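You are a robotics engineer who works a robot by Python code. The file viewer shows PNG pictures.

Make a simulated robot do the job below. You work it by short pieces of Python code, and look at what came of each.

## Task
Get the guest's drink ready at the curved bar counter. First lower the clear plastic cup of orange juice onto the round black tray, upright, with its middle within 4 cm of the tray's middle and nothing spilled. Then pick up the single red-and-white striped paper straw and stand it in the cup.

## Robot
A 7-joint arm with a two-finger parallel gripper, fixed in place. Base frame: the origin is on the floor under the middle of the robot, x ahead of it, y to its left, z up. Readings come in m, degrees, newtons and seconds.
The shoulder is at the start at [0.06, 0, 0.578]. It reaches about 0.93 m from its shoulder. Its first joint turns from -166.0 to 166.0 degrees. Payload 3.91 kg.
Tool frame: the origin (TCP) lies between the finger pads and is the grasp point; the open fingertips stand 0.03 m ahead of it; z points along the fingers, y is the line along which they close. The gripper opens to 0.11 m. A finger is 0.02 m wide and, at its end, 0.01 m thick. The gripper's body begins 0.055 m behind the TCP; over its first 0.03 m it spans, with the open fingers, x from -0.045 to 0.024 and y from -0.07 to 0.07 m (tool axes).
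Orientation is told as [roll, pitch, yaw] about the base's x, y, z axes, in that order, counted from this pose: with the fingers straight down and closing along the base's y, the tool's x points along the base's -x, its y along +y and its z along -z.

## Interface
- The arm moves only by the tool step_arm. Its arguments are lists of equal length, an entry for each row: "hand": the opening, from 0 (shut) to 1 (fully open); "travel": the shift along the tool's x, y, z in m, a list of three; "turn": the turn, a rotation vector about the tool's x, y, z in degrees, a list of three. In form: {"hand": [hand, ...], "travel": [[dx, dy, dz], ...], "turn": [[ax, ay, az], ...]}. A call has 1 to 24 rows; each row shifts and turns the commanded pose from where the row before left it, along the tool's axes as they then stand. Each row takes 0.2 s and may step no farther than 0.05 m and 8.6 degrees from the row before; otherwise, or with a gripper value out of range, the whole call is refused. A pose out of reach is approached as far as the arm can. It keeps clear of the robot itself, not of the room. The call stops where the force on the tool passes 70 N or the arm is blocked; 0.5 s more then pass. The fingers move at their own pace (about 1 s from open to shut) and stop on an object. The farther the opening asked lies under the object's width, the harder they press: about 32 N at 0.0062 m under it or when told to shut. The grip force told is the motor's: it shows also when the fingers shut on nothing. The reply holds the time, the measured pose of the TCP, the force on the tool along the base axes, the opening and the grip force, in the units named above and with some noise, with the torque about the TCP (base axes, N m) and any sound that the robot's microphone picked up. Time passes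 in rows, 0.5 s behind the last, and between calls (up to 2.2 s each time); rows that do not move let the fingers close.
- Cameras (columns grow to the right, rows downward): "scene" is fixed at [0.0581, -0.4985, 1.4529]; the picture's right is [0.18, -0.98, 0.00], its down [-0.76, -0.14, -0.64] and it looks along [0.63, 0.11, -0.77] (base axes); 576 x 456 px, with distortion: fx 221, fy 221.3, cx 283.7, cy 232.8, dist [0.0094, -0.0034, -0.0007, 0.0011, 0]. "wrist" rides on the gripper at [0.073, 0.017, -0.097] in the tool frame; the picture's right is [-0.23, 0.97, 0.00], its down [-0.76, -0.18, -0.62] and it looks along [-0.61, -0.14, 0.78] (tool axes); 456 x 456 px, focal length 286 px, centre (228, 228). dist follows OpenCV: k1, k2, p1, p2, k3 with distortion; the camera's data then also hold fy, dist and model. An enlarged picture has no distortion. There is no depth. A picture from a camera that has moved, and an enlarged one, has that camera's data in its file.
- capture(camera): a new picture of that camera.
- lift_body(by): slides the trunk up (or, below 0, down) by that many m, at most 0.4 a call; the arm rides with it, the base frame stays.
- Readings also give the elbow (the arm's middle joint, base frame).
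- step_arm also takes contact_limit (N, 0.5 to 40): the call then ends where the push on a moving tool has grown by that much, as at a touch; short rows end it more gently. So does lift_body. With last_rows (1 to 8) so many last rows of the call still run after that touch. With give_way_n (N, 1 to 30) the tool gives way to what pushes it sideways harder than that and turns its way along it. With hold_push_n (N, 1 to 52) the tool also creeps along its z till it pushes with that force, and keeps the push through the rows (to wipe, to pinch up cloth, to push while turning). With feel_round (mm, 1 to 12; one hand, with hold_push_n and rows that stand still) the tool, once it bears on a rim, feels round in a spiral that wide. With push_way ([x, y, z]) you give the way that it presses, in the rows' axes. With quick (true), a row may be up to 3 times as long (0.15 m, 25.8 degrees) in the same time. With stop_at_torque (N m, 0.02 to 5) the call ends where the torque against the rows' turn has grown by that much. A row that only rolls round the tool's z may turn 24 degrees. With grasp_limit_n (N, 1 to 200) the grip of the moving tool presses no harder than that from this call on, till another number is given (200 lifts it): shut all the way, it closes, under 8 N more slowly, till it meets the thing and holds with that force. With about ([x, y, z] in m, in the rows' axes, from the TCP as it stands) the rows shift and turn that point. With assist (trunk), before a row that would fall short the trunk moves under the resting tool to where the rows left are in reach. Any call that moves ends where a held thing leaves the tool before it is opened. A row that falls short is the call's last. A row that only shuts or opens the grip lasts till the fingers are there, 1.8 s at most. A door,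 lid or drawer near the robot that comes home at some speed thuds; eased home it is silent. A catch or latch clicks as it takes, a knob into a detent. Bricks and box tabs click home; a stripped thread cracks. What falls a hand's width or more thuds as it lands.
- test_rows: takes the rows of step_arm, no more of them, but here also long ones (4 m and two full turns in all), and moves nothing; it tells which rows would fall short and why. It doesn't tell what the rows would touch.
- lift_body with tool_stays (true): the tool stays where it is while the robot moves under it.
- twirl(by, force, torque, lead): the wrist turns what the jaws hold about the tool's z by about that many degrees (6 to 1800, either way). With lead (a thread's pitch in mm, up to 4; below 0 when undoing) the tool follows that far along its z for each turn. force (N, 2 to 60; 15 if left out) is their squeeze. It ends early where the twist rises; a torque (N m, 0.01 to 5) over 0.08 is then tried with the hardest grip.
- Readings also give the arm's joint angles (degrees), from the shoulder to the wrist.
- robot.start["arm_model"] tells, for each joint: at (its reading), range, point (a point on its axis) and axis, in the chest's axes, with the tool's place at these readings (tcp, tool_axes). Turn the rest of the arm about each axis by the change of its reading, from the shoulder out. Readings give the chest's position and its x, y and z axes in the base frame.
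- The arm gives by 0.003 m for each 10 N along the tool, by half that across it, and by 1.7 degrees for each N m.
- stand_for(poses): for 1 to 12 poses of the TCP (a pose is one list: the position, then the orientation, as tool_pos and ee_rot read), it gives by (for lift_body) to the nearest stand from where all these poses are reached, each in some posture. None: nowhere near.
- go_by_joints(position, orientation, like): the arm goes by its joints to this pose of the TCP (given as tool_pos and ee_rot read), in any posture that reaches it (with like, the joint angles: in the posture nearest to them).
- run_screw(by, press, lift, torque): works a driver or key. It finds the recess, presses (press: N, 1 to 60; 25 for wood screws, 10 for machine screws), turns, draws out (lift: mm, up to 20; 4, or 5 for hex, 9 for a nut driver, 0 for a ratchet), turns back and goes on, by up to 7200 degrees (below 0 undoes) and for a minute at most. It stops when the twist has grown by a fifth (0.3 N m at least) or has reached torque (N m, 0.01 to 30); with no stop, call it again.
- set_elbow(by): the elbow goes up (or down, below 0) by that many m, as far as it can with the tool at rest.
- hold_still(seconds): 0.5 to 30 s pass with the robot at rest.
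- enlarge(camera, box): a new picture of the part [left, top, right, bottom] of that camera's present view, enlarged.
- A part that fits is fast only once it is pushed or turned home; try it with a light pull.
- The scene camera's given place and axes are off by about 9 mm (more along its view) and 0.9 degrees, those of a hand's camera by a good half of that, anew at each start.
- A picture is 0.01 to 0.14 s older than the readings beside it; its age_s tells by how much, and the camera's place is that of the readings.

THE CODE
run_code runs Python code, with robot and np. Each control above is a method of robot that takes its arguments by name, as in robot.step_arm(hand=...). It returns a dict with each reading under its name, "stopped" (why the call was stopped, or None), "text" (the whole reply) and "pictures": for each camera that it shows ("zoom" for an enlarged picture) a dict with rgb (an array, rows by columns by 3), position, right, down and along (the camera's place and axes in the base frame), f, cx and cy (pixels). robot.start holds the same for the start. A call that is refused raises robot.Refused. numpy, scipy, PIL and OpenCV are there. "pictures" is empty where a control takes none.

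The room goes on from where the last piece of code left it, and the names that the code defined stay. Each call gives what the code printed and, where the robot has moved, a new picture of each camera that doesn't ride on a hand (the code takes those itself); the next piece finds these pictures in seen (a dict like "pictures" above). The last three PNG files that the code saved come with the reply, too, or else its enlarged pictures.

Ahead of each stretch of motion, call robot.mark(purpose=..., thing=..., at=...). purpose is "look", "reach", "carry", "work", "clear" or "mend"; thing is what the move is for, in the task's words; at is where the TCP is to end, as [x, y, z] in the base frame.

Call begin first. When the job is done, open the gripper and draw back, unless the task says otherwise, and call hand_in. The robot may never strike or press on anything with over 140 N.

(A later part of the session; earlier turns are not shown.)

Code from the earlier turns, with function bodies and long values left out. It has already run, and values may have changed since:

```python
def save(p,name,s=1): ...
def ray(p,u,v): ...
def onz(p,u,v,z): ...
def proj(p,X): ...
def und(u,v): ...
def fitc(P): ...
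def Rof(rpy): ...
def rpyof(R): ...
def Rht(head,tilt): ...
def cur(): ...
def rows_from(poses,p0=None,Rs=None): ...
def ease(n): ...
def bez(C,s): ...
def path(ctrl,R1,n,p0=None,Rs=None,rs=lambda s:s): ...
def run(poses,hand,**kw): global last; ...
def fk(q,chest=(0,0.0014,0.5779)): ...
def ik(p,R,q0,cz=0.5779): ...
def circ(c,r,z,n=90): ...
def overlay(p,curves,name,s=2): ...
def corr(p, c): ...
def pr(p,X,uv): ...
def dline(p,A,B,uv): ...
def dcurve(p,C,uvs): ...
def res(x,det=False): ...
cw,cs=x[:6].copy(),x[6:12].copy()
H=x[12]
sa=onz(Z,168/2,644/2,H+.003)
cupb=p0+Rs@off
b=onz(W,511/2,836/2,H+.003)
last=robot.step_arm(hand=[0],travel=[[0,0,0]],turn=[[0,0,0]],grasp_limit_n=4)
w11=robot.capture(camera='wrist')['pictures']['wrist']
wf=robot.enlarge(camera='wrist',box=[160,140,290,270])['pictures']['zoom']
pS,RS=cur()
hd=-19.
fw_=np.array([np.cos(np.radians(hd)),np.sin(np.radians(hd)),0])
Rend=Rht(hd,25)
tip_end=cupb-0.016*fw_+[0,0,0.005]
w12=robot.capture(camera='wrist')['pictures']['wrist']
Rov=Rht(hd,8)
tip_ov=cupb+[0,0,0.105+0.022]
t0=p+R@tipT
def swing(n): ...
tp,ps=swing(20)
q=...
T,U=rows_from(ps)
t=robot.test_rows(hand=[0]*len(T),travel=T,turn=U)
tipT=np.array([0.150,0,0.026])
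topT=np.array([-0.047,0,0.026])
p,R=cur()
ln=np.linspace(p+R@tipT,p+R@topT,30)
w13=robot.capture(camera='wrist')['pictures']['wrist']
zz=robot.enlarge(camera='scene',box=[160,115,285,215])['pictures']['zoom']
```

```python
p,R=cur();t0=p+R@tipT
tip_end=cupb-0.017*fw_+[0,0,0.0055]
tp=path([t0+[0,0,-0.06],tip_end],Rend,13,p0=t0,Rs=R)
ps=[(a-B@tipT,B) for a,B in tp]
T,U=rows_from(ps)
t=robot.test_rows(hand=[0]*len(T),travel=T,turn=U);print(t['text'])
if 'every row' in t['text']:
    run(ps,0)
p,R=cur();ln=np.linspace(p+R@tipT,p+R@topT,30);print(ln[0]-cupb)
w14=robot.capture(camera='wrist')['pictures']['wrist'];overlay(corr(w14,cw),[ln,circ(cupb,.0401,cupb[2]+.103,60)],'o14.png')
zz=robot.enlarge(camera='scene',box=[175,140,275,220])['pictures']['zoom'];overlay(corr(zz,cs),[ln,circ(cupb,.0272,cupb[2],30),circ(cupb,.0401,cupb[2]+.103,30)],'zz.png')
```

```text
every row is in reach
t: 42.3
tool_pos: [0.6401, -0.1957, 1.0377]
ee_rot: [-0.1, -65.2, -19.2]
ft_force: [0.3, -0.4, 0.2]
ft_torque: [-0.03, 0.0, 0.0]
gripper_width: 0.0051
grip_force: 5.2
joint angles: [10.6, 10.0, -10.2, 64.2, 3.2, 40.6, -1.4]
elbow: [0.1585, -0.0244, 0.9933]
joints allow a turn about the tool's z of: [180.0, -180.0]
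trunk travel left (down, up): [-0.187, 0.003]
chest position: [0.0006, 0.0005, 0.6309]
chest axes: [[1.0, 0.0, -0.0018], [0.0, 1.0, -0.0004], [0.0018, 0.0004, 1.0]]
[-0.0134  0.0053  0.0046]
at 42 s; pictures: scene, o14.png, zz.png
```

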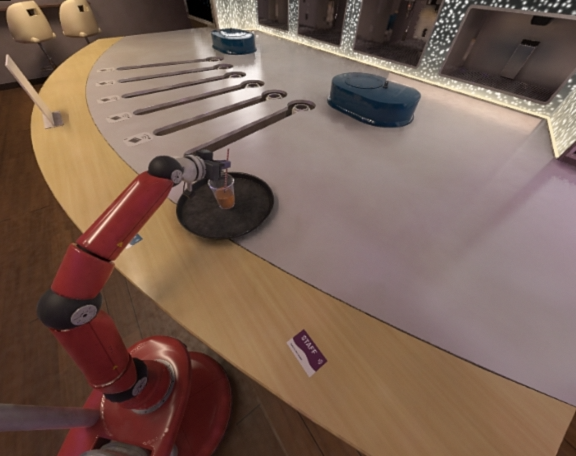

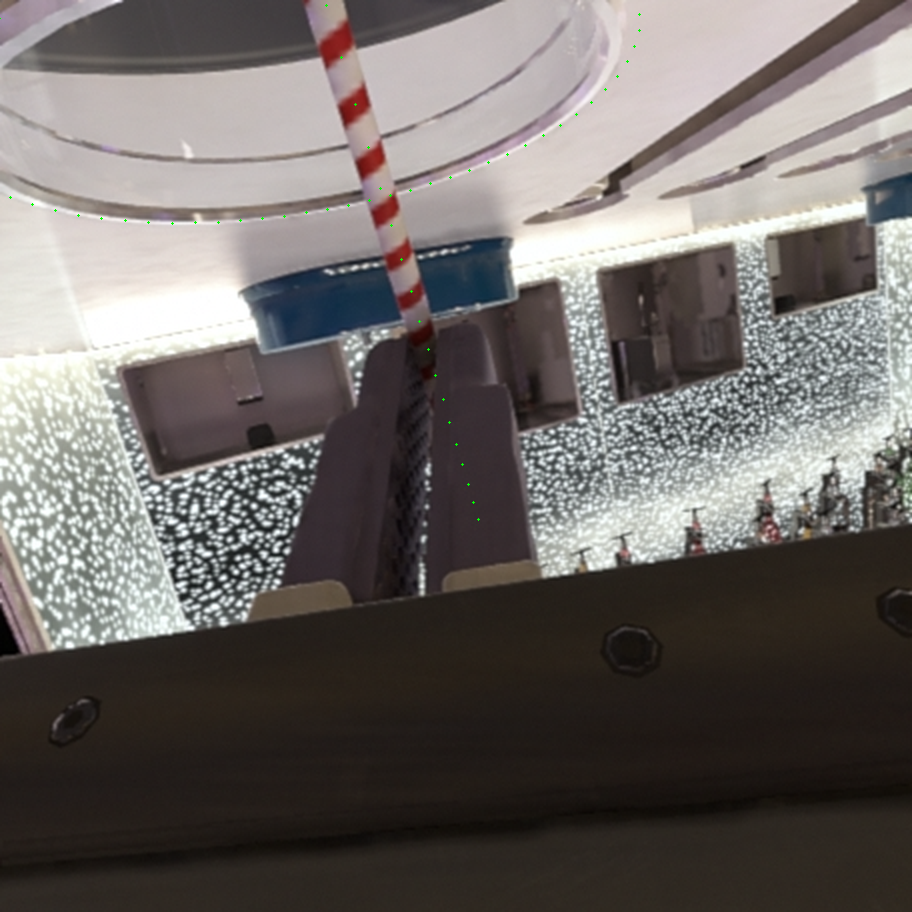

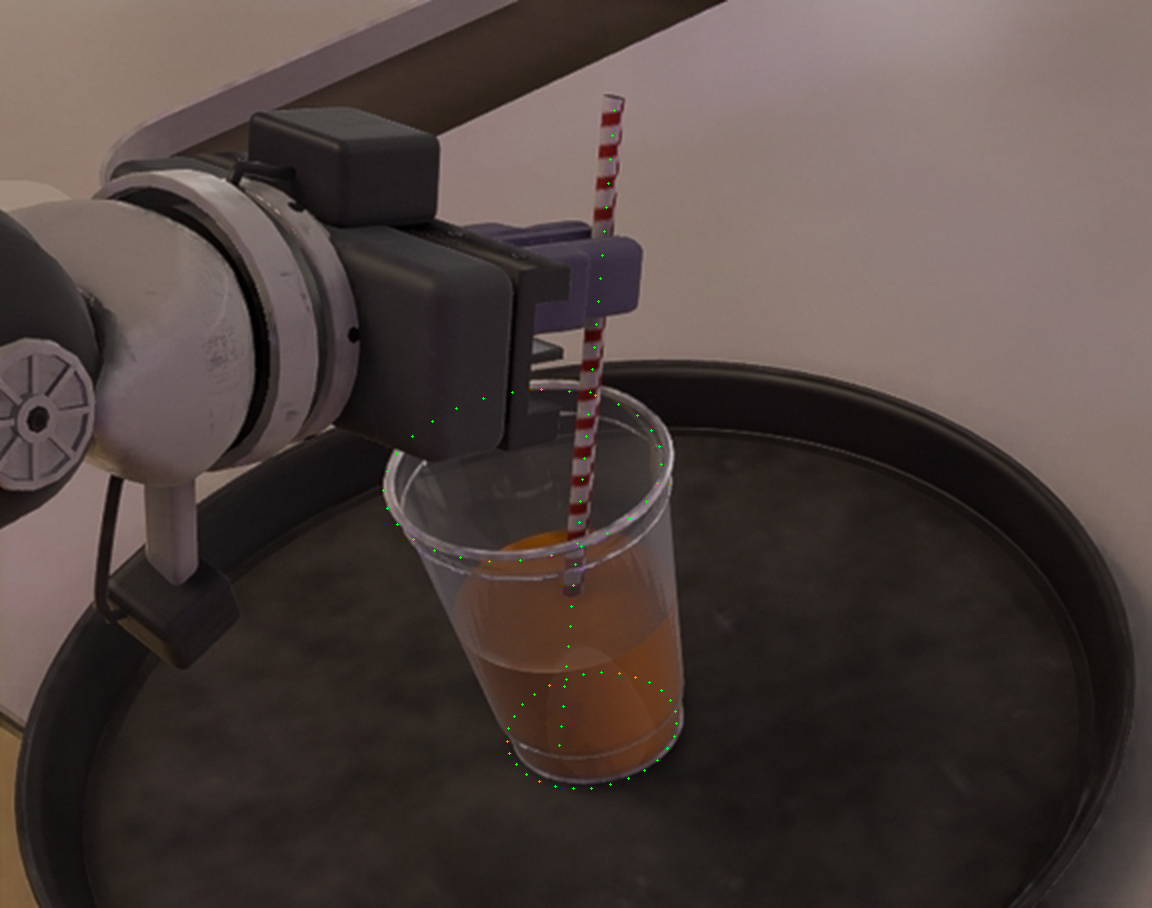

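```python
p0,Rs=cur()
back=p0-0.16*fw_+[0,0,0.05]
robot.mark(purpose='clear',thing='striped paper straw',at=back.tolist())
run([(p0,Rs)],0.35)
assert last['gripper_width']>0.02
run(path([p0-0.06*Rs[:,2],back],Rs,8),np.linspace(0.45,1,8))
w15=robot.capture(camera='wrist')['pictures']['wrist'];save(w15,'w15.png',2)
zf=robot.enlarge(camera='scene',box=[160,140,295,247])['pictures']['zoom'];save(zf,'zf.png',2)
```

```text
t: 43.0
tool_pos: [0.6401, -0.1954, 1.038]
ee_rot: [-0.2, -65.2, -19.1]
ft_force: [0.7, -1.0, 0.3]
mean force: [0.03, -0.1, -0.09]
ft_torque: [-0.01, 0.02, 0.02]
gripper_width: 0.0381
grip_force: 0.1
joint angles: [10.5, 10.0, -10.2, 64.2, 3.1, 40.7, -1.4]
elbow: [0.1585, -0.0244, 0.9933]
joints allow a turn about the tool's z of: [180.0, -180.0]
trunk travel left (down, up): [-0.187, 0.003]
chest position: [0.0006, 0.0005, 0.6309]
chest axes: [[1.0, 0.0, -0.0017], [0.0, 1.0, -0.0004], [0.0017, 0.0004, 1.0]]
t: 45.6
tool_pos: [0.4881, -0.144, 1.0899]
ee_rot: [-0.2, -65.3, -19.1]
ft_force: [0.3, -0.9, -0.6]
ft_torque: [0.02, 0.04, 0.02]
gripper_width: 0.1095
grip_force: 0.0
joint angles: [8.0, -11.7, -7.5, 78.7, -5.6, 47.6, 4.0]
elbow: [0.0205, 0.0019, 1.0066]
joints allow a turn about the tool's z of: [180.0, -200.0]
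trunk travel left (down, up): [-0.187, 0.003]
chest position: [-0.0, 0.0015, 0.632]
chest axes: [[1.0, 0.0, -0.0005], [0.0, 1.0, -0.0007], [0.0005, 0.0007, 1.0]]
at 46 s; pictures: scene, w15.png, zf.png
```

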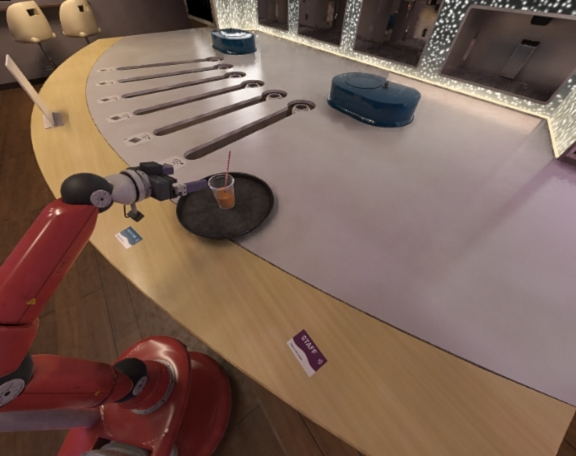

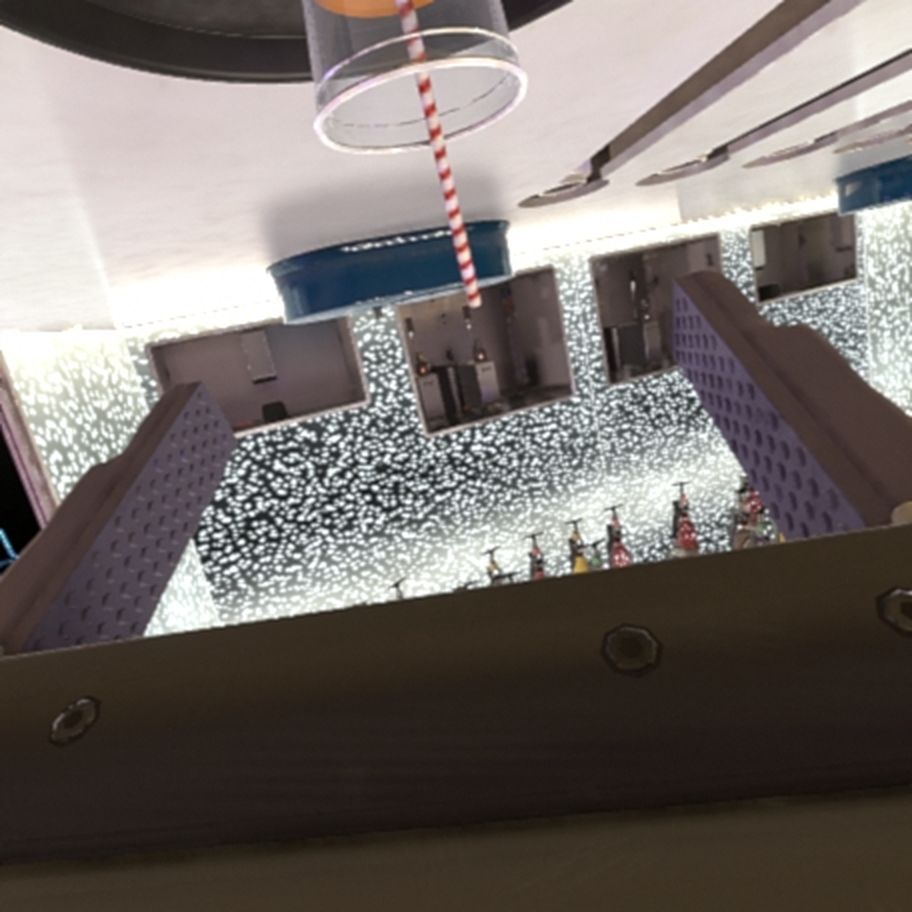

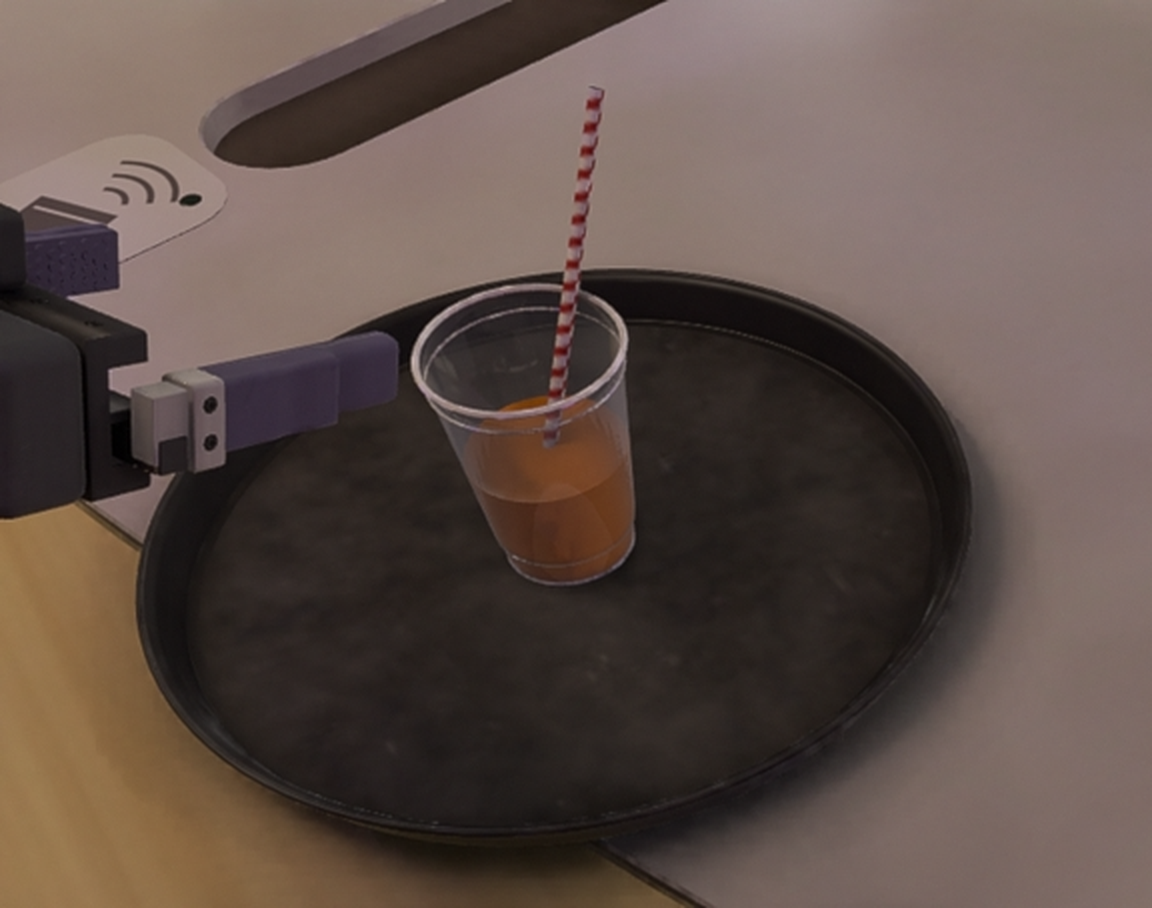

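```python
Z=corr(zf,cs)
cb=fitc([onz(Z,u/2,v/2,cupb[2]) for u,v in [(511,564),(530,579),(570,585),(610,573),(630,555),(636,535)]])[0]
tr=fitc([onz(Z,u/2,v/2,H+.021) for u,v in [(137,595),(175,478),(600,268),(780,293),(920,385),(972,500),(900,680),(720,800),(480,838),(250,780)]])[0]
print(cb,tr,'offset',np.linalg.norm(cb[:2]-tr[:2]))
zg=robot.enlarge(camera='scene',box=[160,140,295,247])['pictures']['zoom']
overlay(corr(zg,cs),[circ(cb,.0326,cupb[2]+.0518,40)],'zg.png')
save(robot.capture(camera='scene')['pictures']['scene'],'sf.png',2)
```

```text
[ 0.6195 -0.1893  0.0279] [ 0.6173 -0.1901  0.1755] offset 0.002368954437146964
at 46 s; pictures: zg.png, sf.png
```

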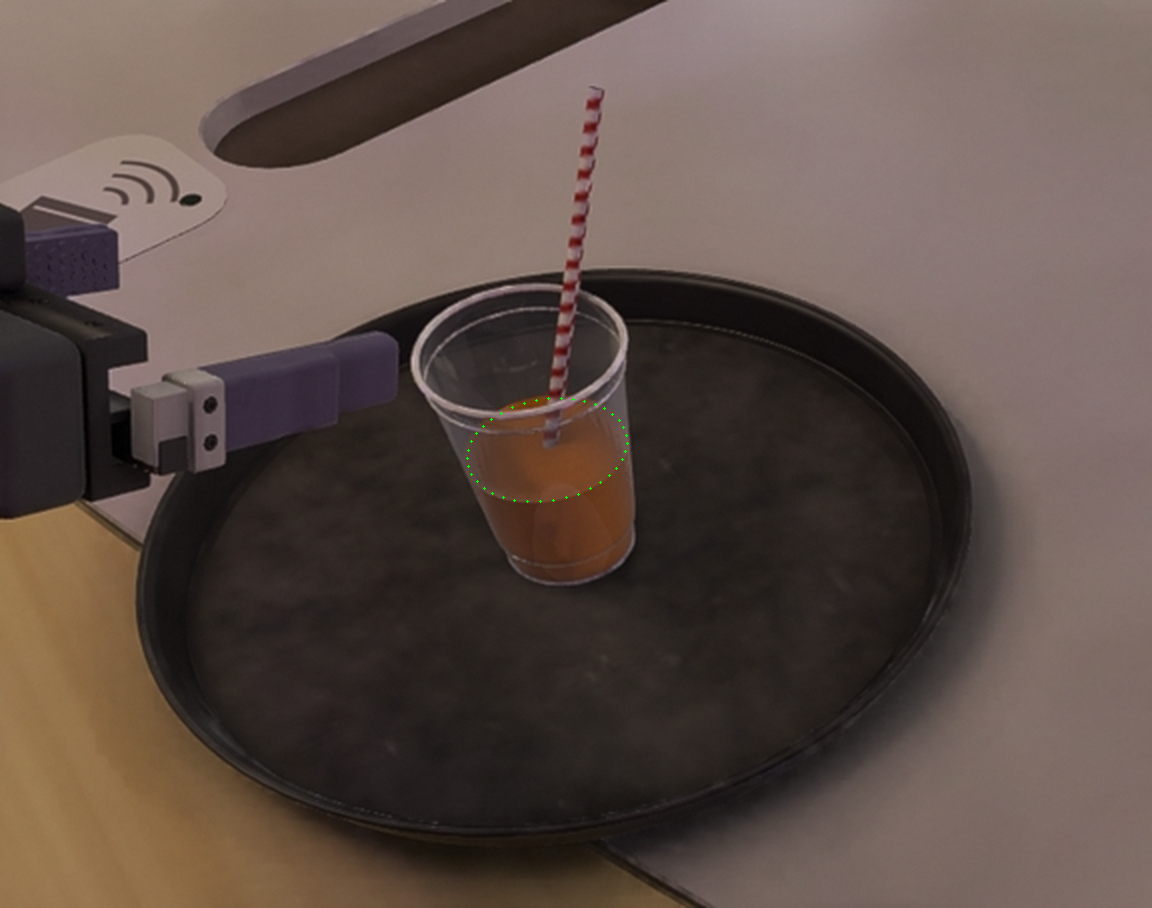

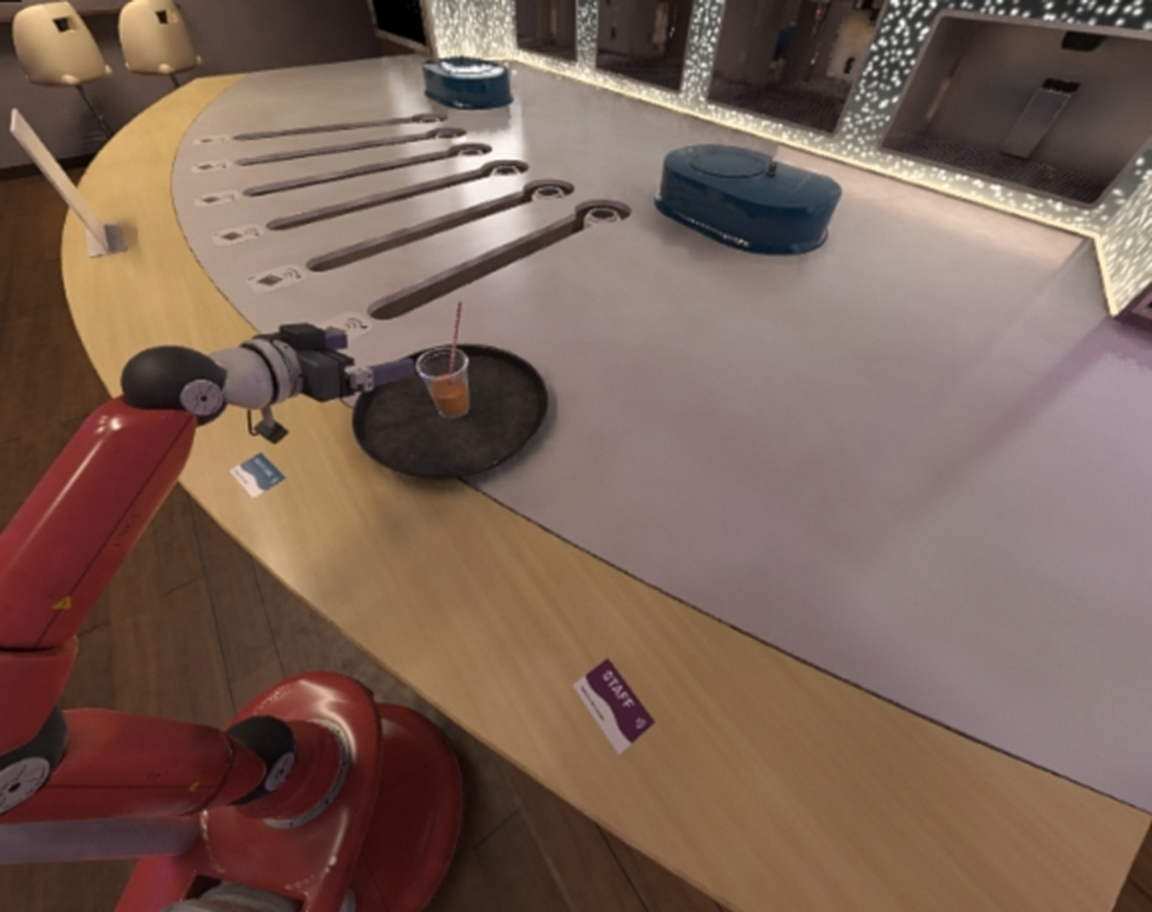

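Request:
hand_in()

```text
Handed in.
```

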